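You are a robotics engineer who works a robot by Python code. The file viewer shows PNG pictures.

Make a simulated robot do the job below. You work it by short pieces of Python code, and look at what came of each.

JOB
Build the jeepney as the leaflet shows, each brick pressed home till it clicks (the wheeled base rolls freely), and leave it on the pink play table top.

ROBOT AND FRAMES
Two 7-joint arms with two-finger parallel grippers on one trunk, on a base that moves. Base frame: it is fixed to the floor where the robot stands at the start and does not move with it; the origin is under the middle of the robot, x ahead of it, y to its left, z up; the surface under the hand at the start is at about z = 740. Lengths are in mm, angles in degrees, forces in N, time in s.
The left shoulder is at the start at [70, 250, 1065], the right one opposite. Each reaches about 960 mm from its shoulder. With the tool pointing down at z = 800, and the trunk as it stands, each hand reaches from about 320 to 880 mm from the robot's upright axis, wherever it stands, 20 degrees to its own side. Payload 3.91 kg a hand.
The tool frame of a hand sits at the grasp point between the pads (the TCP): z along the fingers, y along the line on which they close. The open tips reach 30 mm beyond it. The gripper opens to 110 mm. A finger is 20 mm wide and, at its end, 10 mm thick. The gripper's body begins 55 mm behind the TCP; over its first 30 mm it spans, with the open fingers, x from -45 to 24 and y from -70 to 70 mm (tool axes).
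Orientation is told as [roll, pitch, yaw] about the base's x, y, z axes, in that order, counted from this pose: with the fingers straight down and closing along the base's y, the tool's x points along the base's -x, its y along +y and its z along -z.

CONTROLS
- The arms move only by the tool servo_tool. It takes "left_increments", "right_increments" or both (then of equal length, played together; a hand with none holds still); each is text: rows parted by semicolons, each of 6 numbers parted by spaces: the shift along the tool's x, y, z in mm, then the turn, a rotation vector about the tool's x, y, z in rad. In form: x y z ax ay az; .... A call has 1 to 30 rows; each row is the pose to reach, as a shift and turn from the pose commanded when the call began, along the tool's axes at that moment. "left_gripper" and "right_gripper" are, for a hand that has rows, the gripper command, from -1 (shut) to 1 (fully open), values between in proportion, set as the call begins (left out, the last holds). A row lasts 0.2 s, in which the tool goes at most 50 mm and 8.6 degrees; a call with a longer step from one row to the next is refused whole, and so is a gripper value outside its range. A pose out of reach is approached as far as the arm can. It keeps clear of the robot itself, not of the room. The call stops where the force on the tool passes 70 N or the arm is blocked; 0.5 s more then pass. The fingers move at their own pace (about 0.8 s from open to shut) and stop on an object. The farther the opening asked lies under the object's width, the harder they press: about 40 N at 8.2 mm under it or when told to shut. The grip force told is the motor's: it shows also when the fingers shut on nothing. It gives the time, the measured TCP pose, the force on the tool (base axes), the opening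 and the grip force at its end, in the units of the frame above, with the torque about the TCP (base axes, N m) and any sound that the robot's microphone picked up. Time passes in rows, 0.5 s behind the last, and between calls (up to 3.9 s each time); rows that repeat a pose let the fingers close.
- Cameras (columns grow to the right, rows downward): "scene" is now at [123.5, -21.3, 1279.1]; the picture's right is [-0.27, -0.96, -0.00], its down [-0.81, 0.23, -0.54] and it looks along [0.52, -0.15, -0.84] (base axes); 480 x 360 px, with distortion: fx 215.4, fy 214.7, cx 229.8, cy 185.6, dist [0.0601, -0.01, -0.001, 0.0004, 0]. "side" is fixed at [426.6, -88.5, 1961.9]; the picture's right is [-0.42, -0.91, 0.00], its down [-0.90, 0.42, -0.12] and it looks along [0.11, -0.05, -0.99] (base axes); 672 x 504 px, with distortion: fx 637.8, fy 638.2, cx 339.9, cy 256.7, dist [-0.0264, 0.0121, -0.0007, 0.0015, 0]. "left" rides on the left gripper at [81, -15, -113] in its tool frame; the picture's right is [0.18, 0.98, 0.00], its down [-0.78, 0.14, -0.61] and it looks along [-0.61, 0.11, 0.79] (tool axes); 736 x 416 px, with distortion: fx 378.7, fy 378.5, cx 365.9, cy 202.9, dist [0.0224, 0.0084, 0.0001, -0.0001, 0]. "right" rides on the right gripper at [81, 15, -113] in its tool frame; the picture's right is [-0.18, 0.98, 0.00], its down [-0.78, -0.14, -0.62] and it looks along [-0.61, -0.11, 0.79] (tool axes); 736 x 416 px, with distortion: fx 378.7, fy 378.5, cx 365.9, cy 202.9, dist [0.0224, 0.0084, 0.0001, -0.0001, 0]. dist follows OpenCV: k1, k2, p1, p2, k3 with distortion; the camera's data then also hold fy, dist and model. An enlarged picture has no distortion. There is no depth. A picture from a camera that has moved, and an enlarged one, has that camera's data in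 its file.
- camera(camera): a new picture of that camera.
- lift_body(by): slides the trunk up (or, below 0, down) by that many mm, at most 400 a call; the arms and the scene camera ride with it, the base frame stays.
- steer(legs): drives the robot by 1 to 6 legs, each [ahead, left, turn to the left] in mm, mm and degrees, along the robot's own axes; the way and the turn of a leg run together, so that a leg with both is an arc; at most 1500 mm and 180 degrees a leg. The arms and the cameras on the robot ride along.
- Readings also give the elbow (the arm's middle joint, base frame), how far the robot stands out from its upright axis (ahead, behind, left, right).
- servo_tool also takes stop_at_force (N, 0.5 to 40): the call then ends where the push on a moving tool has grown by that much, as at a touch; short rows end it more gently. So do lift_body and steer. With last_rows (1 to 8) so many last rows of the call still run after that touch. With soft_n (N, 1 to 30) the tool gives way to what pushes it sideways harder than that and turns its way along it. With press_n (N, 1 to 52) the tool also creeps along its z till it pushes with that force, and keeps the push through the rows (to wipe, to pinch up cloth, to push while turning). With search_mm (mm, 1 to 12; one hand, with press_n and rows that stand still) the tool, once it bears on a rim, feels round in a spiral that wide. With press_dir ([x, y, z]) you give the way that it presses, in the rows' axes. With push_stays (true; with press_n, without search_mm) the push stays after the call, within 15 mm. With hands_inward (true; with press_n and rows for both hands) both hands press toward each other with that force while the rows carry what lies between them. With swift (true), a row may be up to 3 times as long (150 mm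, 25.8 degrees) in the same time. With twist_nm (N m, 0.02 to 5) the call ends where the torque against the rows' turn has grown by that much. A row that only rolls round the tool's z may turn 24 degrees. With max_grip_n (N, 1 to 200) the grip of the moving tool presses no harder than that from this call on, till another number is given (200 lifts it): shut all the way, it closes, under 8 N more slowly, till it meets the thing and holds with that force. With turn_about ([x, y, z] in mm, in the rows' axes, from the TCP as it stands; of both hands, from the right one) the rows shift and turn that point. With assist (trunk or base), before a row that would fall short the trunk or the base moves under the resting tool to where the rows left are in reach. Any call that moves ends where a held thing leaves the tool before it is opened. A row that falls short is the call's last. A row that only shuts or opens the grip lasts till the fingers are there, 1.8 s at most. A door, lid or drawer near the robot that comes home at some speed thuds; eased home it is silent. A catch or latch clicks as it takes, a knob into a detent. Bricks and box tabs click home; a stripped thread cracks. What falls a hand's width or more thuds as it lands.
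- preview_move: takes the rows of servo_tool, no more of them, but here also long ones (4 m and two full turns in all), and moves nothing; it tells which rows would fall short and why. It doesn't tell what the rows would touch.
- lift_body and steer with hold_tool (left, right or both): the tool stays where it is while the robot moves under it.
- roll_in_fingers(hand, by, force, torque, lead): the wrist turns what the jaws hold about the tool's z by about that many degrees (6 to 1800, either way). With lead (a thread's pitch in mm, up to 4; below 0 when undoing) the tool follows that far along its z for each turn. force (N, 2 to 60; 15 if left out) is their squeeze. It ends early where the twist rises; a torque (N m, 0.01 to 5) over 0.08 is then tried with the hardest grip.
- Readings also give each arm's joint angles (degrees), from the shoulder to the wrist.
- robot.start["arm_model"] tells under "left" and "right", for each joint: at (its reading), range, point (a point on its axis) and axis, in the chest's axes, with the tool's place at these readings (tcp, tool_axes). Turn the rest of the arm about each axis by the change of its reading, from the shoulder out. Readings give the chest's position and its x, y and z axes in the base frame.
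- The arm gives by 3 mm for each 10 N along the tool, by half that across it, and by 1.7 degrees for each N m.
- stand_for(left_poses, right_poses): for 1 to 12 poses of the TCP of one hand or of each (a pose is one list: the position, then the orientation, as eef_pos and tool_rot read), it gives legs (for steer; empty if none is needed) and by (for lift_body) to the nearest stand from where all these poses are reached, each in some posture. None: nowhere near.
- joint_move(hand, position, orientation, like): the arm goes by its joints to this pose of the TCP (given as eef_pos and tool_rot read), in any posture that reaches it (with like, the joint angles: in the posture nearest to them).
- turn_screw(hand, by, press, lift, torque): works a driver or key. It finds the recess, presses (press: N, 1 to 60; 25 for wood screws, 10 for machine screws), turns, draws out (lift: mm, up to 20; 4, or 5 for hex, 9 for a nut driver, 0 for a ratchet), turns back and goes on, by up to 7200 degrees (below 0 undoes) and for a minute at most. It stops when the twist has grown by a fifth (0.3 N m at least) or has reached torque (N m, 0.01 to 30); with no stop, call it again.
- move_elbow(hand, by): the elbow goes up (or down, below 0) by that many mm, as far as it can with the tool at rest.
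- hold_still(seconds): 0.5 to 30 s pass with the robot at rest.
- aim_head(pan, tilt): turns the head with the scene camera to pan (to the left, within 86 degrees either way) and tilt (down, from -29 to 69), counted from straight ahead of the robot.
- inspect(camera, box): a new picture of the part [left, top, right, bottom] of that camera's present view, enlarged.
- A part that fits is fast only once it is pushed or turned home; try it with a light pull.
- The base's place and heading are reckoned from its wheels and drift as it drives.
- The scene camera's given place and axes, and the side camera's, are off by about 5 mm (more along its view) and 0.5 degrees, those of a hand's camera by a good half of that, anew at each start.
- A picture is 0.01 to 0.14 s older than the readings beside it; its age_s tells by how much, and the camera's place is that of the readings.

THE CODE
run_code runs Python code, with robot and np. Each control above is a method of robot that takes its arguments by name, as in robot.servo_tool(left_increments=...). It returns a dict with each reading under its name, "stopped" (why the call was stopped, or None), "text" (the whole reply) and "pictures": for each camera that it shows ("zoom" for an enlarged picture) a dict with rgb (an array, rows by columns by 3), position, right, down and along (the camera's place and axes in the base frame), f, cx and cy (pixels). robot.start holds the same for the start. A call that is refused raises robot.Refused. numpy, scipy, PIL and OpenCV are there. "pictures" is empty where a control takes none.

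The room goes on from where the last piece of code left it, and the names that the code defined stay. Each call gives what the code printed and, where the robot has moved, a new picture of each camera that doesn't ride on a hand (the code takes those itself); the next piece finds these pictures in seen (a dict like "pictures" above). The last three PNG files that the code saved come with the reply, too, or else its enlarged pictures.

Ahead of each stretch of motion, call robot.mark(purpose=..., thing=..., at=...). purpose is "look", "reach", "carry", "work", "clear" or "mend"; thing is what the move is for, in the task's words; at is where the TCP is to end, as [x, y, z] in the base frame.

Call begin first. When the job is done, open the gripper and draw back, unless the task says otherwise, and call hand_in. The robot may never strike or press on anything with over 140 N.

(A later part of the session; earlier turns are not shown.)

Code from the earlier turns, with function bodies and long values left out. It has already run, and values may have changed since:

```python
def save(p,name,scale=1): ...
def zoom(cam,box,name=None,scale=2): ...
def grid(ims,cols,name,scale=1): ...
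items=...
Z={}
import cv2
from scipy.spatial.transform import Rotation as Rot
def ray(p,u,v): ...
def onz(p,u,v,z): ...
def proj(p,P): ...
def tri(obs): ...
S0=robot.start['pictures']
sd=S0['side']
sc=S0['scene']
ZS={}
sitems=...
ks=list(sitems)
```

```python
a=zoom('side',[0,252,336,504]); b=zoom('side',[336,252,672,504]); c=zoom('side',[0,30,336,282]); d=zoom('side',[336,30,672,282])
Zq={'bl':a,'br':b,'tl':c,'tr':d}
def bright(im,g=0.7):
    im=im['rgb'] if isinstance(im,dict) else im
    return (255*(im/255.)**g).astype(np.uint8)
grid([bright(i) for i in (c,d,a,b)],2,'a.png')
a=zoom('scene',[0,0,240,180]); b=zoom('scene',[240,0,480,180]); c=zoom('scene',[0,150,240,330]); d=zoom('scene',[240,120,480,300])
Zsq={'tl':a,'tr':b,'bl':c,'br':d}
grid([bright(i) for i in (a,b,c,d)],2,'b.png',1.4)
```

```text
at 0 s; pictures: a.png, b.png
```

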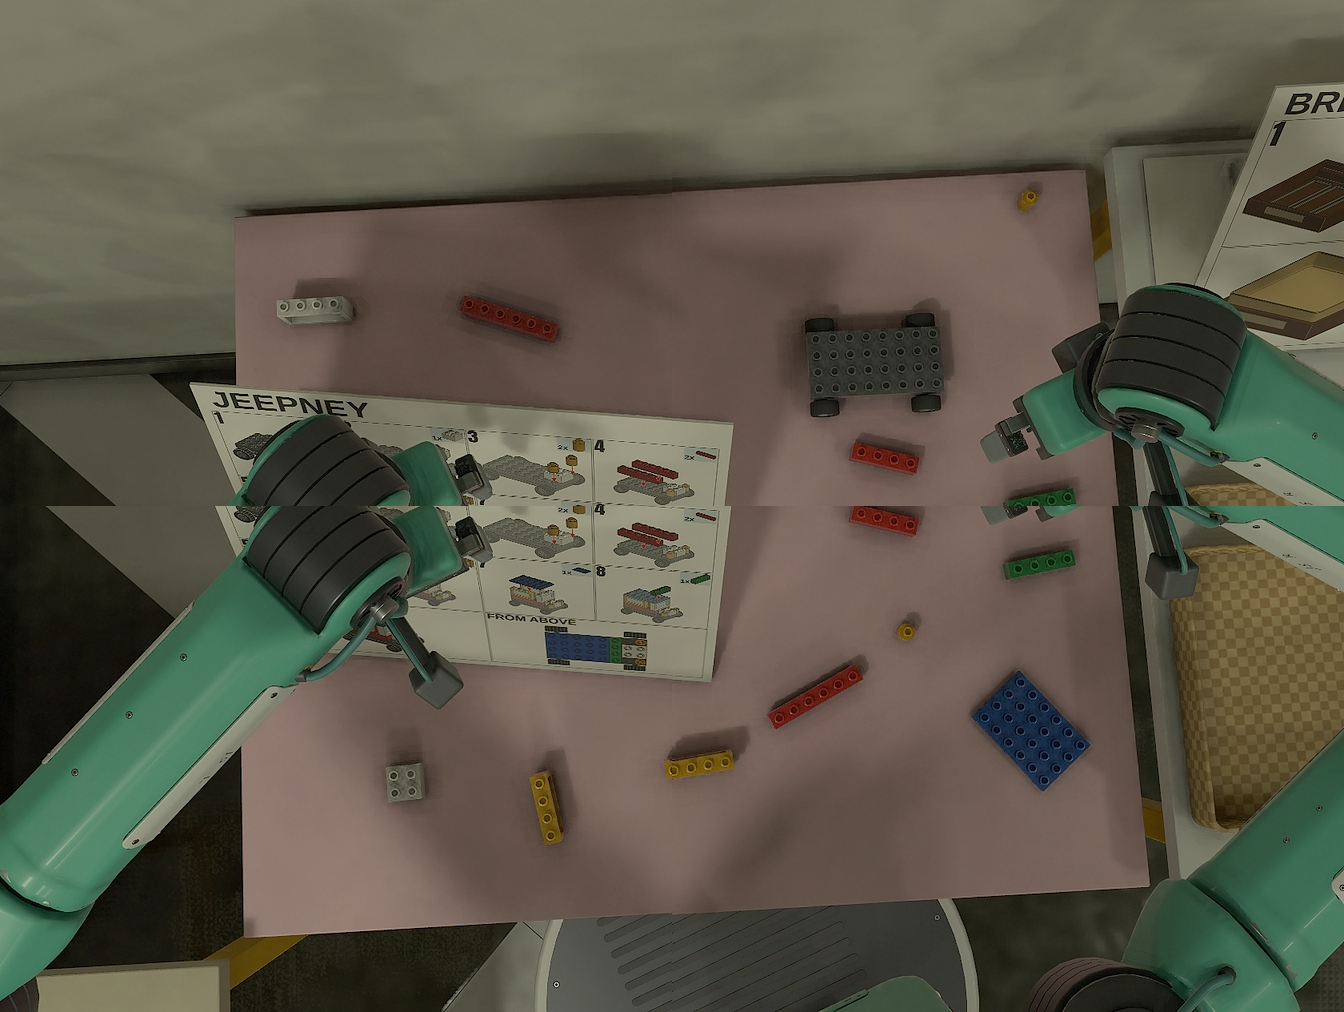

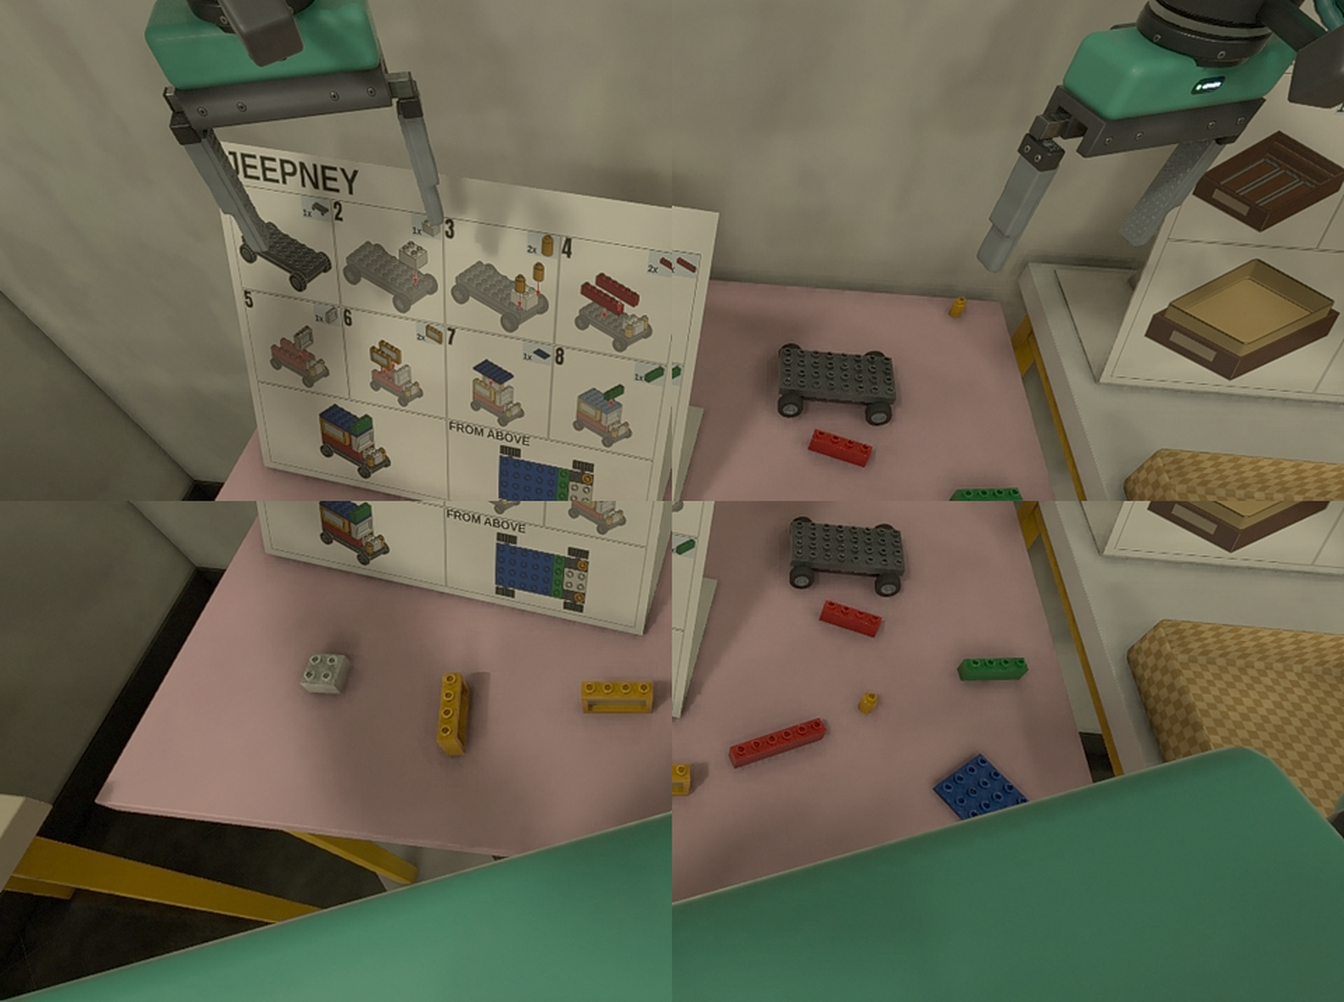

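```python
ang=np.radians(-21.8); EX=np.array([np.cos(ang),np.sin(ang),0]); EY=np.array([-np.sin(ang),np.cos(ang),0])
def T(p): p=np.array(p); return np.array([p@EX,p@EY,p[2]])
def Ti(p): return p[0]*EX+p[1]*EY+np.array([0,0,p[2]])
def sq(x,y):
    k=('t' if y<506 else 'b')+('l' if x<672 else 'r'); return (Zq[k],x%672,y%506)
def cq(x,y):
    k=('t' if y<501 else 'b')+('l' if x<672 else 'r'); return (Zsq[k],(x%672)/1.4,(y%501.2)/1.4)
def show(n,obs):
    X,e=tri(obs); print(n,'base',X,'table',T(X),e); return X
show('left furn corner',[sq(219,961),cq(24,797)])
show('right tbl corner',[sq(1113,147),cq(1029,264)])
show('nb leaflet bottom left',[sq(1164,365),cq(1100,381)])
show('leaf TR',[sq(733,423),cq(718,213)])
show('leaf TL',[sq(191,383),cq(214,140)])
show('leaf BR',[sq(711,681),cq(643,633)])
show('table TR',[sq(1085,170),cq(1000,302)])
show('table BL',[sq(245,937),cq(96,802)])
print('leaf BL',T(onz(*cq(264,466),744)))
print('leaf foot',T(onz(*cq(704,408),744)))
print('wall floor',T(onz(*sq(100,375),0)),T(onz(*sq(100,361),60)),T(onz(*sq(100,361),80)),T(onz(*sq(100,361),100)))
print('room corner',T(onz(*cq(195,482),80)))
for z in (1000,1050,1100): print('nb leaflet top',T(onz(*sq(1276,85),z)))
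for xy in [(536,985),(562,900),(955,900),(978,985)]:
    print('robot base',T(onz(*sq(*xy),250)))
for z in (900,1000,1100,1150):print('chest',onz(*sq(915,978),z))
a=zoom('right',[360,60,520,180]); b=zoom('right',[130,130,300,260]); c=zoom('right',[470,90,640,240]); d=zoom('right',[620,170,736,260])
grid([bright(i) for i in (a,b,c,d)],2,'a.png')
print(a['rgb'].shape,a['f'])
```

```text
left furn corner base [369.55 386.63 810.11] table [199.54 496.22 810.11] [0.37, 0.37]
right tbl corner base [ 649.38 -651.36  798.86] table [ 844.83 -363.62  798.86] [3.87, 3.87]
nb leaflet bottom left base [ 442.31 -588.5   815.26] table [ 629.23 -382.15  815.26] [1.92, 1.92]
leaf TR base [ 538.32 -187.66 1007.92] table [ 569.51   25.67 1007.92] [2.54, 2.54]
leaf TL base [ 741.2   172.51 1013.09] table [ 624.13  435.44 1013.09] [4.4, 4.4]
leaf BR base [ 408.07 -113.75  754.36] table [421.14  45.93 754.36] [1.28, 1.28]
table TR base [ 651.   -641.82  742.92] table [ 842.8  -354.16  742.92] [3.59, 3.59]
table BL base [377.47 378.56 752.91] table [209.89 491.67 752.91] [1.39, 1.39]
leaf BL [486.06 467.74 744.  ]
leaf foot [615.84  18.3  744.  ]
wall floor [848.58 970.52   0.  ] [857.6  943.22  60.  ] [853.09 934.11  80.  ] [848.58 924.99 100.  ]
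room corner [ 874.58 1158.74   80.  ]
nb leaflet top [ 817.67 -418.43 1000.  ]
nb leaflet top [ 797.46 -392.71 1050.  ]
nb leaflet top [ 777.26 -367.   1100.  ]
robot base [ 35.49 285.96 250.  ]
robot base [141.59 247.33 250.  ]
robot base [ 115.66 -268.35  250.  ]
robot base [   6.88 -289.52  250.  ]
chest [ 125.58 -158.2   900.  ]
chest [ 153.93 -151.63 1000.  ]
chest [ 182.27 -145.07 1100.  ]
chest [ 196.45 -141.79 1150.  ]
(416, 736, 3) 1315.7
at 0 s; pictures: a.png
```

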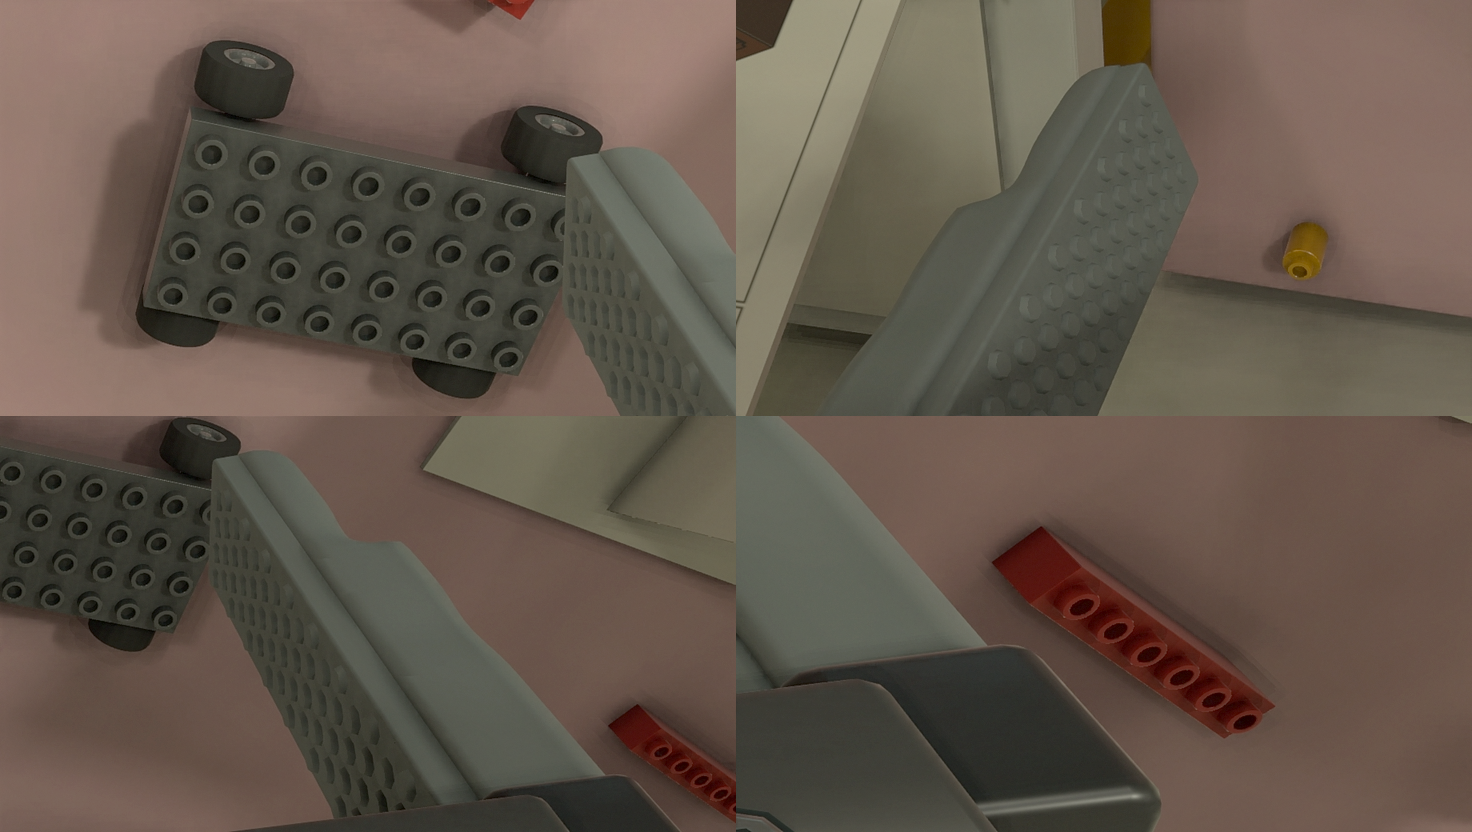

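```python
R0=np.diag([-1.,1.,-1.])
def rpy2R(r): return Rot.from_euler('xyz',r,degrees=True).as_matrix()@R0
def R2rpy(R): return Rot.from_matrix(R@R0.T).as_euler('xyz',degrees=True)
last=dict(robot.start)
def cur(h='right'): return np.array(last[h+'_eef_pos'],float), rpy2R(last[h+'_tool_rot'])
AM=robot.start['arm_model']
def fk(h,q,cp,cR):
    m=AM[h]; Rr=np.eye(3); t=np.zeros(3); pts=[]
    for i in range(7):
        p=np.array(m['point'][i]); a=np.array(m['axis'][i]); a=a/np.linalg.norm(a)
        pts.append(Rr@p+t)
        Ri=Rot.from_rotvec(a*np.radians(q[i]-m['at'][i])).as_matrix()
        t=t+Rr@(p-Ri@p); Rr=Rr@Ri
    tcp=Rr@np.array(m['tcp'])+t; Rt=Rr@np.array(m['tool_axes']).T
    return cR@tcp+cp, cR@Rt, (cR@np.array(pts).T).T+cp
def chest(): return np.array(last['chest position']), np.array(last['chest axes']).T
print(fk('right',last['right_joint angles'],*chest()), cur())
def rows_for(poses,h='right',base=None):
    p0,Rr=base if base is not None else cur(h); out=[]
    for p,R in poses:
        d=Rr.T@(np.array(p)-p0); w=Rot.from_matrix(Rr.T@R).as_rotvec()
        out.append('%.2f %.2f %.2f %.5f %.5f %.5f'%(*d,*w))
    return '; '.join(out)
def Ryaw(y,tilt=0):
    return Rot.from_euler('z',y,degrees=True).as_matrix()@Rot.from_euler('y',-tilt,degrees=True).as_matrix()@R0
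print(Ryaw(0,20)[:,2])
for n,p,R in [('white',[445,186,780],Ryaw(-19)),('white',[445,186,780],Ryaw(71)),('lampB',[638,-564,778],Ryaw(-22,18)),('red6B',[753,-58,780],Ryaw(50)),('wind',[838,108,790],Ryaw(70)),('winB',[369,77,790],Ryaw(-12))]:
    r=robot.preview_move(right_increments=rows_for([(np.array(p)+[0,0,100],R),(p,R)]))
    print(n,r['text'],list(r.keys()))
    r=robot.stand_for(right_poses=[list(map(float,p))+list(map(float,R2rpy(R)))]); print(r['text'])
```

```text
(array([ 433.96, -416.46, 1031.17]), array([[-1.,  0.,  0.],
       [ 0.,  1., -0.],
       [-0., -0., -1.]]), array([[  70.8 , -173.3 , 1065.04],
       [  70.8 , -248.9 , 1065.04],
       [  98.59, -365.52, 1060.51],
       [ 180.95, -633.89, 1059.42],
       [ 270.15, -574.6 , 1113.7 ],
       [ 433.48, -416.21, 1221.17],
       [ 433.6 , -416.2 , 1166.17]])) (array([ 437.2, -419. , 1028.2]), array([[-1., -0., -0.],
       [-0.,  1.,  0.],
       [ 0.,  0., -1.]]))
[ 0.34  0.   -0.94]
white every row is in reach ['stopped', 'text', 'every row is in reach', 'pictures']
legs: []
by: 0.0
white every row is in reach ['stopped', 'text', 'every row is in reach', 'pictures']
legs: []
by: 0.0
lampB every row is in reach ['stopped', 'text', 'every row is in reach', 'pictures']
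legs: []
by: 0.0
red6B right hand would fall short: row 1, 2 (row 1: joint 7 at its end (1 is at the shoulder); short by 78.0 mm and 8.0 degrees; another posture of the arm reaches the last pose; with assist the robot looks for a place from which the rows are in reach) ['stopped', 'text', 'right hand would fall short', 'pictures']
legs: [[150.0, 0.0, 0.0]]
by: 0.0
wind right hand would fall short: row 1, 2 (row 1: joint 7 at its end (1 is at the shoulder); short by 240.0 mm and 25.0 degrees; no clear posture reaches the last pose from here; it does with the base 200.0 mm ahead and 0.0 to the left; with assist the robot looks for a place from which the rows are in reach) ['stopped', 'text', 'right hand would fall short', 'pictures']
legs: [[150.0, 75.0, 0.0], [0.0, 0.0, 15.0]]
by: 0.0
winB every row is in reach ['stopped', 'text', 'every row is in reach', 'pictures']
legs: []
by: 0.0
at 0 s; pictures: scene, side
```

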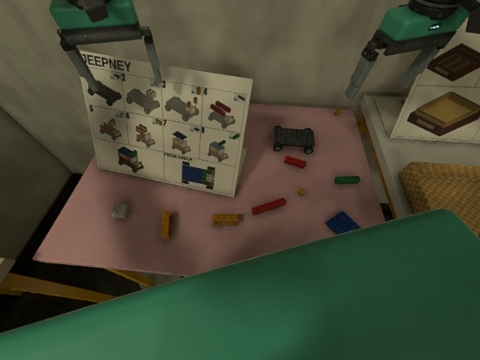

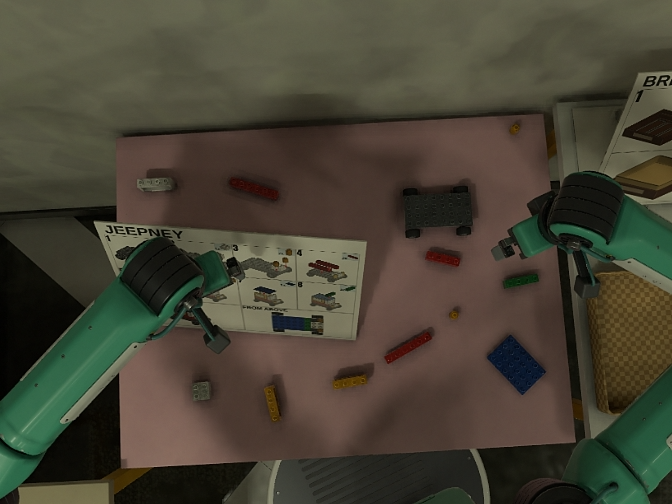

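```python
import time
from scipy import ndimage as ndi
from scipy.optimize import least_squares
PIT=16.; HS=4.5; RO=4.7; RI=2.9; GAP=0.1
# name: nx, ny, height ; object frame: origin at middle of the top face, x along the length
DIM={'base':(8,4,9.6),'red4':(4,1,19.2),'green':(4,1,19.2),'lampA':(1,1,19.2),'lampB':(1,1,19.2),'blue':(6,4,6.4),'red6A':(6,1,19.2),'red6B':(6,1,19.2),'winA':(4,1,38.4),'winB':(4,1,38.4),'white':(2,2,19.2),'wind':(4,1,38.4)}
RL=7.8
def studs(n):
    nx,ny,h=DIM[n]; return np.array([[(i-(nx-1)/2)*PIT,(j-(ny-1)/2)*PIT,HS] for i in range(nx) for j in range(ny)])
def model(n,m=24,box=True):
    P=[];Tn=[];K=[]
    a=np.arange(m)*2*np.pi/m; c=np.stack([np.cos(a),np.sin(a),0*a],1); t=np.stack([-np.sin(a),np.cos(a),0*a],1)
    for s in studs(n):
        for k,r in enumerate((RI,RO)): P.append(s+r*c);Tn.append(t);K+= [k]*m
    nx,ny,h=DIM[n]
    if box:
        if n.startswith('lamp'):
            a=np.arange(2*m)*np.pi/m; c=np.stack([np.cos(a),np.sin(a),0*a],1); t=np.stack([-np.sin(a),np.cos(a),0*a],1)
            P.append(RL*c);Tn.append(t);K+=[2]*len(c)
        else:
            hx,hy=nx*8-GAP,ny*8-GAP
            for s in(-1,1):
                xs=np.arange(-hx+1,hx-0.5,1.5); P.append(np.stack([xs,0*xs+s*hy,0*xs],1));Tn.append(np.tile([1.,0,0],(len(xs),1)));K+=[2]*len(xs)
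                ys=np.arange(-hy+1,hy-0.5,1.5); P.append(np.stack([0*ys+s*hx,ys,0*ys],1));Tn.append(np.tile([0,1.,0],(len(ys),1)));K+=[2]*len(ys)
    return np.vstack(P),np.vstack(Tn),np.array(K)
def Rz(d): return Rot.from_euler('z',d,degrees=True).as_matrix()
def yawof(R): return np.degrees(np.arctan2(R[1,0],R[0,0]))
def prep(p,sig=1.2):
    if '_g' not in p:
        im=np.log(p['rgb'].astype(np.float32)+12)
        p['_g']=[np.stack([ndi.gaussian_filter(im[...,c],sig,order=o) for c in range(3)],-1) for o in((0,1),(1,0))]
    return p['_g']
def gradn(p,uv,nrm):
    gx,gy=prep(p); sh=uv.shape[:-1]
    u=uv[...,0].astype(np.float32).reshape(-1); v=uv[...,1].astype(np.float32).reshape(-1)
    out=np.zeros((len(u),3),np.float32); nx=np.broadcast_to(nrm[...,0],sh).reshape(-1); ny=np.broadcast_to(nrm[...,1],sh).reshape(-1)
    for c in range(3):
        out[:,c]=ndi.map_coordinates(gx[...,c],[v,u],order=1,cval=0)*nx+ndi.map_coordinates(gy[...,c],[v,u],order=1,cval=0)*ny
    return np.linalg.norm(out,axis=1).reshape(sh)
def occluded(cam,Pw,boxes):
    occ=np.zeros(len(Pw),bool)
    for (c,R,lo,hi) in boxes:
        o=R.T@(cam-c); d=(Pw-c)@R-o
        with np.errstate(divide='ignore',invalid='ignore'):
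            t1=(np.array(lo)-o)/d; t2=(np.array(hi)-o)/d
        tn=np.minimum(t1,t2).max(1); tf=np.maximum(t1,t2).min(1)
        occ|=(tn<tf)&(tn<0.999)&(tf>0)
    return occ
def visible(p,n,pose,M,boxes=()):
    P,Tn,K=M; Pw=P@pose[1].T+pose[0]; uv=proj(p,Pw); H,W=p['rgb'].shape[:2]
    ok=(uv[:,0]>6)&(uv[:,0]<W-7)&(uv[:,1]>6)&(uv[:,1]<H-7)
    cam=np.array(p['position'],float)
    ok&=~occluded(cam,Pw,boxes)
    o=pose[1].T@(cam-pose[0]); idx=np.where(K==2)[0]
    if len(idx):
        d=o-P[idx]; d/=d[:,2:3]
        for z in (1.5,3,4.5):
            q=P[idx]+d*(z-P[idx,2:3]); dd=np.linalg.norm(q[:,None,:2]-studs(n)[None,:,:2],axis=2).min(1)
            ok[idx[dd<RO+0.8]]=False
    t=proj(p,Pw+0.2*Tn@pose[1].T)-uv; t/=np.linalg.norm(t,axis=1)[:,None]+1e-9
    return ok,uv,np.stack([-t[:,1],t[:,0]],1)
def coarse(p,n,pose,rng=8,yaws=(0,),boxes=(),step=0.6):
    M=model(n,12); best=(-1,None)
    for dy in yaws:
        ps=(pose[0],Rz(dy)@pose[1]); ok,uv,nr=visible(p,n,ps,M,boxes)
        if ok.sum()<8: continue
        i=np.where(ok)[0]; i=i[np.linspace(0,len(i)-1,min(len(i),160)).astype(int)]
        Pw=M[0][i]@ps[1].T+ps[0]
        Jx=(proj(p,Pw+[1,0,0])-uv[i]); Jy=(proj(p,Pw+[0,1,0])-uv[i])
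        g=np.arange(-rng,rng+1e-6,step); A,B=np.meshgrid(g,g); A=A.ravel();B=B.ravel()
        U=uv[i][None]+A[:,None,None]*Jx[None]+B[:,None,None]*Jy[None]
        s=np.minimum(gradn(p,U,nr[i][None]),0.12).mean(1); k=s.argmax()
        if s[k]>best[0]: best=(s[k],(ps[0]+[A[k],B[k],0],ps[1]))
    return best[1]
def match(p,n,pose,M,boxes,wmm):
    ok,uv,nr=visible(p,n,pose,M,boxes); i=np.where(ok)[0]
    if len(i)==0: return i,uv[i],nr[i],np.zeros(0)
    sc_=p['f']/((pose[0]-p['position'])@p['along']); w=max(2.,wmm*sc_)
    s=np.arange(-np.ceil(w),np.ceil(w)+0.01,0.5)
    G=gradn(p,uv[i][:,None]+s[None,:,None]*nr[i][:,None],nr[i][:,None])
    k=(G*np.exp(-0.5*(s/w)**2)).argmax(1); k=np.clip(k,1,len(s)-2); r=np.arange(len(i))
    a,b,c=G[r,k-1],G[r,k],G[r,k+1]; den=a-2*b+c
    good=(b>=a)&(b>=c)&(den<0)&(b>0.02)
    off=s[k]+0.25*(a-c)/np.where(den<0,den,-1)
    q=uv[i]+off[:,None]*nr[i]
    return i[good],q[good],nr[i][good],np.minimum(b[good],0.1)/0.1
def fit(ps,n,pose,dof='xyw',boxes=(),sched=(1.0,0.7,0.5,0.4),box=True,ret=False):
    M=model(n,24,box); ids=['xyzabw'.index(c) for c in dof]
    def app(ps0,x):
        v=np.zeros(6); v[ids]=x; return (ps0[0]+v[:3],Rot.from_rotvec(np.radians(v[3:])).as_matrix()@ps0[1])
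    for w in sched:
        ms=[(p,)+match(p,n,pose,M,boxes,w) for p in ps]; ms=[m for m in ms if len(m[1])]
        def res(x):
            q=app(pose,x); return np.concatenate([((proj(p,M[0][i]@q[1].T+q[0])-uv)*nr).sum(1)*np.sqrt(wt) for p,i,uv,nr,wt in ms])
        r=least_squares(res,np.zeros(len(ids)),loss='soft_l1',f_scale=0.5,diff_step=None,x_scale=1.0); pose=app(pose,r.x)
    e=res(np.zeros(len(ids)))
    info=dict(n=len(e),med=round(float(np.median(np.abs(e))),2))
    return (pose,info,ms,M) if ret else (pose,info)
def draw(p,objs,boxes=(),g=0.65):
    im=np.ascontiguousarray(bright(p,g))
    for n,pose in objs:
        ok,uv,_=visible(p,n,pose,model(n,24),boxes)
        for u,v in uv[ok]:
            im[int(round(v)),int(round(u))]=(0,255,255); im[int(round(v)),int(round(u))+1]=(0,255,255)
    return im
TZ=744.
ends={'base':((160,254),(515,237)),'red4':((264,243),(413,277)),'green':((275,271),(424,241)),'lampA':((339,258),)*2,'lampB':((342,248),)*2,'blue':((246,163),(427,352)),'red6A':((227,327),(451,199)),'red6B':((214,211),(450,285)),'winA':((257,275),(412,249)),'winB':((318,183),(354,342)),'white':((300,263),(351,259)),'wind':((243,243),(394,235))}
POSE={}; ims=[]
for n,(a,b) in ends.items():
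    zt=TZ+(30 if n=='base' else DIM[n][2])
    A=onz(Z[n],*a,zt+HS);B=onz(Z[n],*b,zt+HS); d=B-A
    pose=((A+B)/2-[0,0,HS],Rz(np.degrees(np.arctan2(d[1],d[0]))))
    pose,info=fit([Z[n]],n,pose,'xy' if n.startswith('lamp') else 'xyzw')
    POSE[n]=pose; print(n,pose[0],round(yawof(pose[1]),1),'table',T(pose[0]),info)
    ims.append(draw(Z[n],[(n,pose)])[100:400,130:560])
grid(ims,3,'a.png')
```

```text
base [ 563.81 -358.03  769.99] -112.1 table [ 656.45 -123.04  769.99] {'n': 1446, 'med': 0.34}
red4 [ 477.34 -328.98  755.55] -128.3 table [ 565.37 -128.18  755.55] {'n': 227, 'med': 0.27}
green [ 375.89 -445.81  755.15] -103.5 table [ 514.57 -274.34  755.15] {'n': 225, 'med': 0.21}
lampA [ 372.42 -299.52  763.2 ] 0.0 table [ 457.02 -139.8   763.2 ] {'n': 56, 'med': 0.12}
lampB [ 647.65 -568.    763.2 ] 0.0 table [ 812.28 -286.86  763.2 ] {'n': 49, 'med': 0.27}
blue [ 237.82 -368.64  743.03] -162.0 table [ 357.71 -253.96  743.03] {'n': 1051, 'med': 0.33}
red6A [ 353.63 -195.47  757.21] -85.4 table [400.93 -50.17 757.21] {'n': 330, 'med': 0.36}
red6B [756.41 -57.1  754.3 ] -132.6 table [723.52 227.89 754.3 ] {'n': 339, 'med': 0.32}
winA [343.34 -69.51 776.1 ] -105.3 table [344.6   62.96 776.1 ] {'n': 207, 'med': 0.43}
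winB [366.8   75.9  774.99] 168.8 table [312.38 206.68 774.99] {'n': 194, 'med': 0.36}
white [443.71 190.1  754.93] -109.0 table [341.38 341.29 754.93] {'n': 203, 'med': 0.2}
wind [841.17 111.68 774.75] -111.3 table [739.54 416.08 774.75] {'n': 220, 'med': 0.19}
at 0 s; pictures: a.png
```

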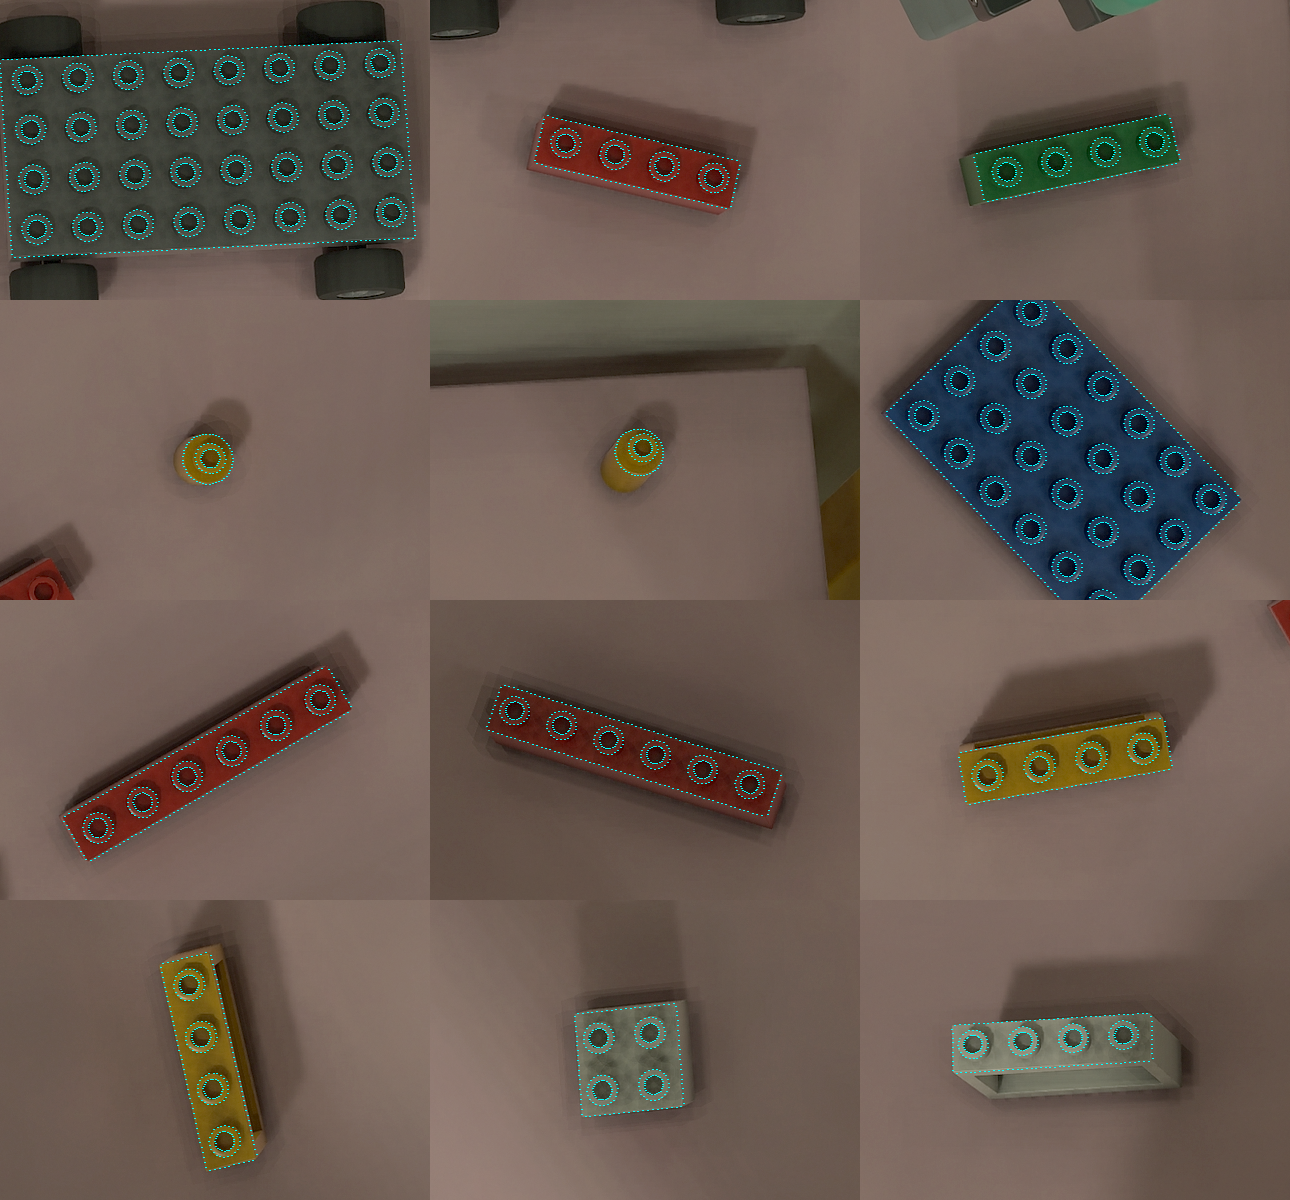

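```python
def toolboxes(h='right',op=None,pose=None):
    p,R=pose if pose is not None else cur(h); op=last[h+'_opening'] if op is None else op; o=op/2
    B=[(p,R,(-46,-72,-90),(26,72,-53))]
    for s in(-1,1):
        for (a,b,z0,z1) in((o-0.7,o+11,-60,31),(o-0.7,o+19,-60,12)):
            B.append((p,R,(-11,min(s*a,s*b),z0),(11,max(s*a,s*b),z1)))
    return B
def tiles(cam,full,Pw,w=123,pad=6,maxn=12):
    H,W=full['rgb'].shape[:2]; h=int(round(w*H/W)); uv=proj(full,Pw)
    lo=np.maximum(uv.min(0)-pad,0); hi=np.minimum(uv.max(0)+pad,[W-1,H-1]); out=[]
    nx=int(np.ceil((hi[0]-lo[0])/w)); ny=int(np.ceil((hi[1]-lo[1])/h))
    xs=np.linspace(lo[0],hi[0]-w,nx) if nx>1 else [(lo[0]+hi[0]-w)/2]; ys=np.linspace(lo[1],hi[1]-h,ny) if ny>1 else [(lo[1]+hi[1]-h)/2]
    for y in ys:
        for x in xs:
            x=int(np.clip(x,0,W-w)); y=int(np.clip(y,0,H-h))
            if ((uv[:,0]>x)&(uv[:,0]<x+w)&(uv[:,1]>y)&(uv[:,1]<y+h)).sum()>5 and len(out)<maxn: out.append(zoom(cam,[x,y,x+w,y+h]))
    return out
def pts(n,pose): return model(n,12)[0]@pose[1].T+pose[0]
t0=time.time()
full=robot.camera(camera='right')['pictures']['right']
tb=tiles('right',full,pts('base',POSE['base'])); print(len(tb),time.time()-t0,tb[0]['f'])
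big=zoom('right',[340,70,540,183]); bx=toolboxes()
pb=coarse(big,'base',POSE['base'],7,boxes=bx); print(pb[0])
pb,info=fit([big],'base',pb,'xyzw',bx); print(pb[0],yawof(pb[1]),info)
pb,info,ms,M=fit(tb,'base',pb,'xyzabw',bx,ret=True); print(pb[0],Rot.from_matrix(pb[1]).as_euler('xyz',degrees=True),info)
ps=coarse(ZS['base'],'base',POSE['base'],7); ps,info=fit([ZS['base']],'base',ps,'xyzw'); print('scene',ps[0],yawof(ps[1]),info)
grid([draw(t,[('base',pb)],bx) for t in tb],2,'a.png')
f1=zoom('right',[165,135,288,205]); f2=zoom('right',[460,90,583,160])
grid([bright(f1),bright(f2)],2,'b.png')
p,R=cur()
for f,s in((f1,-1),(f2,1)): print(proj(f,np.array([[10,s*55,30],[-10,s*55,30],[10,s*65,30]])@R.T+p))
```

```text
4 3.721658229827881 2254.3
[ 562.81 -360.83  769.99]
[ 561.52 -361.1   772.56] -112.41425468153852 {'n': 1363, 'med': 0.14}
[ 561.68 -361.07  772.4 ] [  -0.13    0.11 -112.37] {'n': 4654, 'med': 0.22}
scene [ 562.55 -362.47  773.61] -112.99030283500383 {'n': 1121, 'med': 0.32}
[[416.32  72.31]
 [517.18 294.38]
 [286.53  94.28]]
[[229.63  74.73]
 [221.79 333.45]
 [383.94  48.61]]
at 0 s; pictures: a.png, b.png
```

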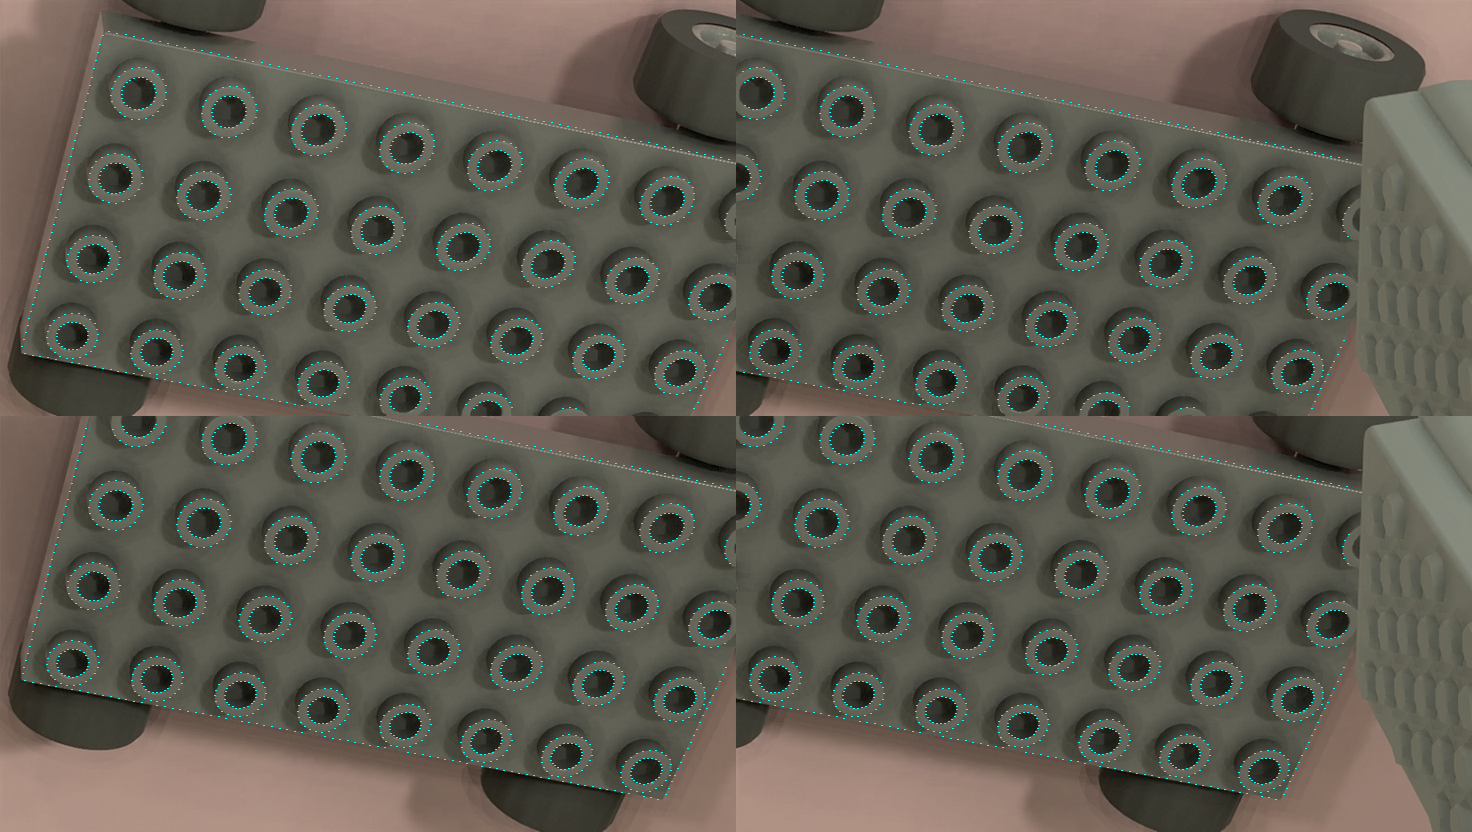

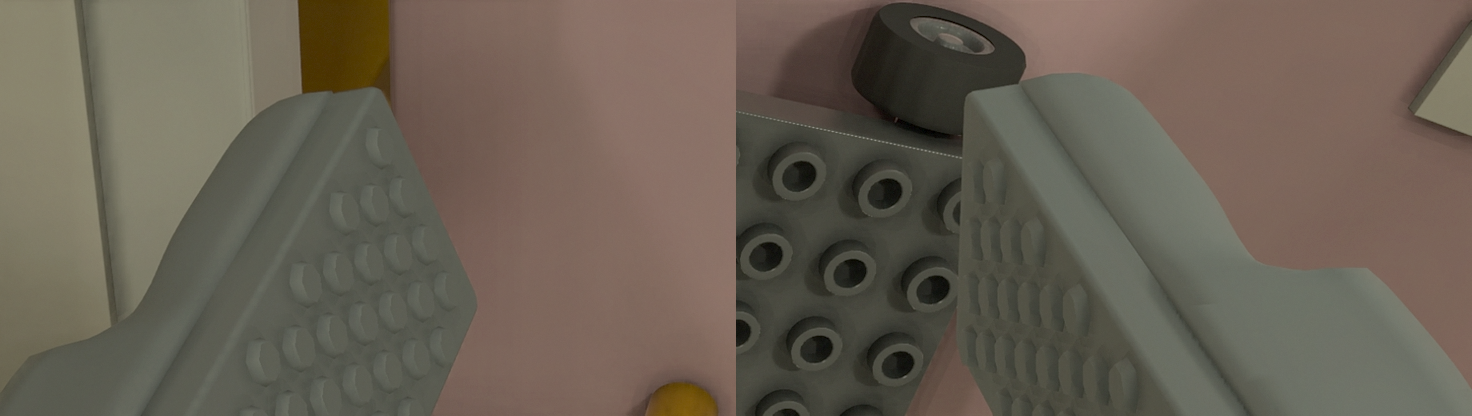

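```python
def fitdims(sets,names=('HS','GAP','RI','RO')):
    # sets: list of (pics,name,pose,boxes); pose is kept by its stud plane
    G=globals(); x0=np.array([G[k] for k in names])
    for it in range(4):
        data=[]
        for ps,n,pose,bx in sets:
            M=model(n,24); data.append([(p,)+match(p,n,pose,M,bx,0.7 if it<2 else 0.45) for p in ps])
        def res(x):
            for k,v in zip(names,x): G[k]=v
            out=[]
            for j,((ps,n,pose,bx),ms) in enumerate(zip(sets,data)):
                v=x[len(names)+6*j:len(names)+6*j+6]; q=(pose[0]+v[:3],Rot.from_rotvec(np.radians(v[3:])).as_matrix()@pose[1]); M=model(n,24)
                out+=[((proj(p,M[0][i]@q[1].T+q[0])-uv)*nr).sum(1)*np.sqrt(wt) for p,i,uv,nr,wt in ms if len(i)]
            return np.concatenate(out)
        r=least_squares(res,np.r_[[G[k] for k in names],np.zeros(6*len(sets))],loss='soft_l1',f_scale=0.5); e=res(r.x)
        for j in range(len(sets)):
            v=r.x[len(names)+6*j:len(names)+6*j+6]; ps,n,pose,bx=sets[j]; sets[j]=(ps,n,(pose[0]+v[:3],Rot.from_rotvec(np.radians(v[3:])).as_matrix()@pose[1]),bx)
        print(dict(zip(names,r.x.round(3))),np.median(abs(e)))
    return sets
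HS=4.0;GAP=0.2
ss=fitdims([(tb,'base',(pb[0]+[0,0,.5],pb[1]),bx),([Z['base']],'base',(POSE['base'][0]+[0,0,.5],POSE['base'][1]),()),([ZS['base']],'base',(ps[0]+[0,0,.5],ps[1]),())])
for s in ss: print(s[2][0],Rot.from_matrix(s[2][1]).as_euler('xyz',degrees=True))
save(draw(tb[0],[('base',ss[0][2])],bx),'a.png',2)
```

```text
Traceback (most recent call last):
  File "code11", line 22, in <module>
    ss=fitdims([(tb,'base',(pb[0]+[0,0,.5],pb[1]),bx),([Z['base']],'base',(POSE['base'][0]+[0,0,.5],POSE['base'][1]),()),([ZS['base']],'base',(ps[0]+[0,0,.5],ps[1]),())])
  File "code11", line 16, in fitdims
    r=least_squares(res,np.r_[[G[k] for k in names],np.zeros(6*len(sets))],loss='soft_l1',f_scale=0.5); e=res(r.x)
  File "code11", line 14, in res
    out+=[((proj(p,M[0][i]@q[1].T+q[0])-uv)*nr).sum(1)*np.sqrt(wt) for p,i,uv,nr,wt in ms if len(i)]
                   ~~~~^^^
IndexError: index 1789 is out of bounds for axis 0 with size 1788
at 0 s; pictures: none, as the robot has not moved
```

```python
HH={n:DIM[n][2] for n in DIM}
def model(n,m=24,box=True):
    P=[];Tn=[];K=[]
    a=np.arange(m)*2*np.pi/m; c=np.stack([np.cos(a),np.sin(a),0*a],1); t=np.stack([-np.sin(a),np.cos(a),0*a],1)
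    for s in studs(n):
        for k,r in enumerate((RI,RO)): P.append(s+r*c);Tn.append(t);K+= [k]*m
    nx,ny,h=DIM[n]
    if box:
        lv=[(0,2)]+([(-h,4)] if box==2 else [])
        for z,kk in lv:
            if n.startswith('lamp'):
                a=np.arange(2*m)*np.pi/m; c=np.stack([np.cos(a),np.sin(a),0*a],1); t=np.stack([-np.sin(a),np.cos(a),0*a],1)
                P.append(RL*c+[0,0,z]);Tn.append(t);K+=[kk]*len(c)
            else:
                hx,hy=nx*8-GAP,ny*8-GAP
                for s in(-1,1):
                    xs=np.linspace(-hx+1.2,hx-1.2,nx*10); P.append(np.stack([xs,0*xs+s*hy,0*xs+z],1));Tn.append(np.tile([1.,0,0],(len(xs),1)));K+=[kk]*len(xs)
                    ys=np.linspace(-hy+1.2,hy-1.2,ny*10); P.append(np.stack([0*ys+s*hx,ys,0*ys+z],1));Tn.append(np.tile([0,1.,0],(len(ys),1)));K+=[kk]*len(ys)
        if box==2 and not n.startswith('lamp'):
            zs=-np.linspace(1.2,h-1.2,14 if n not in('blue','base') else 4)
            for sx in(-1,1):
                for sy in(-1,1):
                    P.append(np.stack([0*zs+sx*hx,0*zs+sy*hy,zs],1));Tn.append(np.tile([0,0,1.],(len(zs),1)));K+=[3]*len(zs)
    return np.vstack(P),np.vstack(Tn),np.array(K)
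_vis0=visible
def visible(p,n,pose,M,boxes=()):
    ok,uv,nr=_vis0(p,n,pose,M,boxes); P,Tn,K=M; idx=np.where(K>=3)[0]
    if len(idx):
        o=pose[1].T@(np.array(p['position'])-pose[0]); nx,ny,h=DIM[n]
        if n.startswith('lamp'):
            d=o-P[idx]; ok[idx]&=((d[:,:2]*P[idx,:2]).sum(1)/np.linalg.norm(d[:,:2],axis=1)/RL>0.15)
        else:
            hx,hy=nx*8-GAP-0.05,ny*8-GAP-0.05
            ok[idx]&=~occluded(o,P[idx],[(np.zeros(3),np.eye(3),(-hx,-hy,-h-1),(hx,hy,0))]) 
            d=o-P[idx]; d/=np.linalg.norm(d,axis=1)[:,None]
            fx=(np.abs(P[idx,0])>hx)&(d[:,0]*np.sign(P[idx,0])>0.06); fy=(np.abs(P[idx,1])>hy)&(d[:,1]*np.sign(P[idx,1])>0.06)
            ok[idx]&=fx|fy
    return ok,uv,nr
def draw(p,objs,boxes=(),g=0.65,box=True):
    im=np.ascontiguousarray(bright(p,g))
    for n,pose in objs:
        ok,uv,_=visible(p,n,pose,model(n,24,box),boxes)
        for u,v in uv[ok]: im[int(round(v)),int(round(u)):int(round(u))+2]=(0,255,255)
    return im
HS=4.0;GAP=0.2;RI=2.9;RO=4.7
ss=fitdims([(tb,'base',(pb[0]+[0,0,.5],pb[1]),bx),([Z['base']],'base',(POSE['base'][0]+[0,0,.5],POSE['base'][1]),()),([ZS['base']],'base',(ps[0]+[0,0,.5],ps[1]),())])
for s in ss: print(s[2][0],Rot.from_matrix(s[2][1]).as_euler('xyz',degrees=True))
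save(draw(tb[0],[('base',ss[0][2])],bx,box=2),'a.png',2)
ims=[]
for n in ['red4','green','blue','red6A','winA','winB','white','lampA']:
    q=coarse(ZS[n],n,(POSE[n][0]+[0,0,3.5],POSE[n][1]),8); q,info=fit([ZS[n]],n,q,'xy' if n.startswith('lamp') else 'xyzw'); print(n,q[0],q[0]-POSE[n][0],round(yawof(q[1]),1),info)
    ims.append(cv2.resize(draw(ZS[n],[(n,q)],box=2)[80:290,120:360],None,fx=1.6,fy=1.6))
grid(ims,4,'b.png')
```

```text
{'HS': np.float64(4.135), 'GAP': np.float64(0.254), 'RI': np.float64(2.924), 'RO': np.float64(4.627)} 0.1722312353447868
{'HS': np.float64(4.159), 'GAP': np.float64(0.254), 'RI': np.float64(2.924), 'RO': np.float64(4.622)} 0.1550293968290598
{'HS': np.float64(4.214), 'GAP': np.float64(0.227), 'RI': np.float64(2.923), 'RO': np.float64(4.622)} 0.14186099649885867
{'HS': np.float64(4.211), 'GAP': np.float64(0.224), 'RI': np.float64(2.923), 'RO': np.float64(4.621)} 0.14104624365807344
[ 561.54 -361.1   772.91] [  -0.13    0.06 -112.39]
[ 563.75 -357.84  771.1 ] [   0.53    0.22 -112.06]
[ 561.81 -361.87  774.71] [   0.44    0.45 -112.65]
red4 [ 478.21 -333.49  758.06] [ 0.87 -4.51  2.51] -128.8 {'n': 174, 'med': 0.28}
green [ 375.9  -451.4   754.63] [ 0.   -5.58 -0.52] -104.5 {'n': 173, 'med': 0.22}
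blue [ 236.14 -368.53  746.62] [-1.68  0.11  3.6 ] -162.7 {'n': 547, 'med': 0.16}
red6A [ 354.39 -197.6   759.35] [ 0.76 -2.13  2.14] -86.2 {'n': 325, 'med': 0.1}
winA [344.88 -71.22 779.53] [ 1.53 -1.71  3.43] -106.1 {'n': 181, 'med': 0.15}
winB [369.87  74.12 780.6 ] [ 3.07 -1.78  5.6 ] 168.4 {'n': 198, 'med': 0.23}
white [447.31 186.72 764.23] [ 3.6  -3.38  9.3 ] -109.6 {'n': 176, 'med': 0.14}
lampA [ 368.87 -299.8   766.7 ] [-3.55 -0.28  3.5 ] 0.0 {'n': 36, 'med': 0.36}
at 0 s; pictures: a.png, b.png
```

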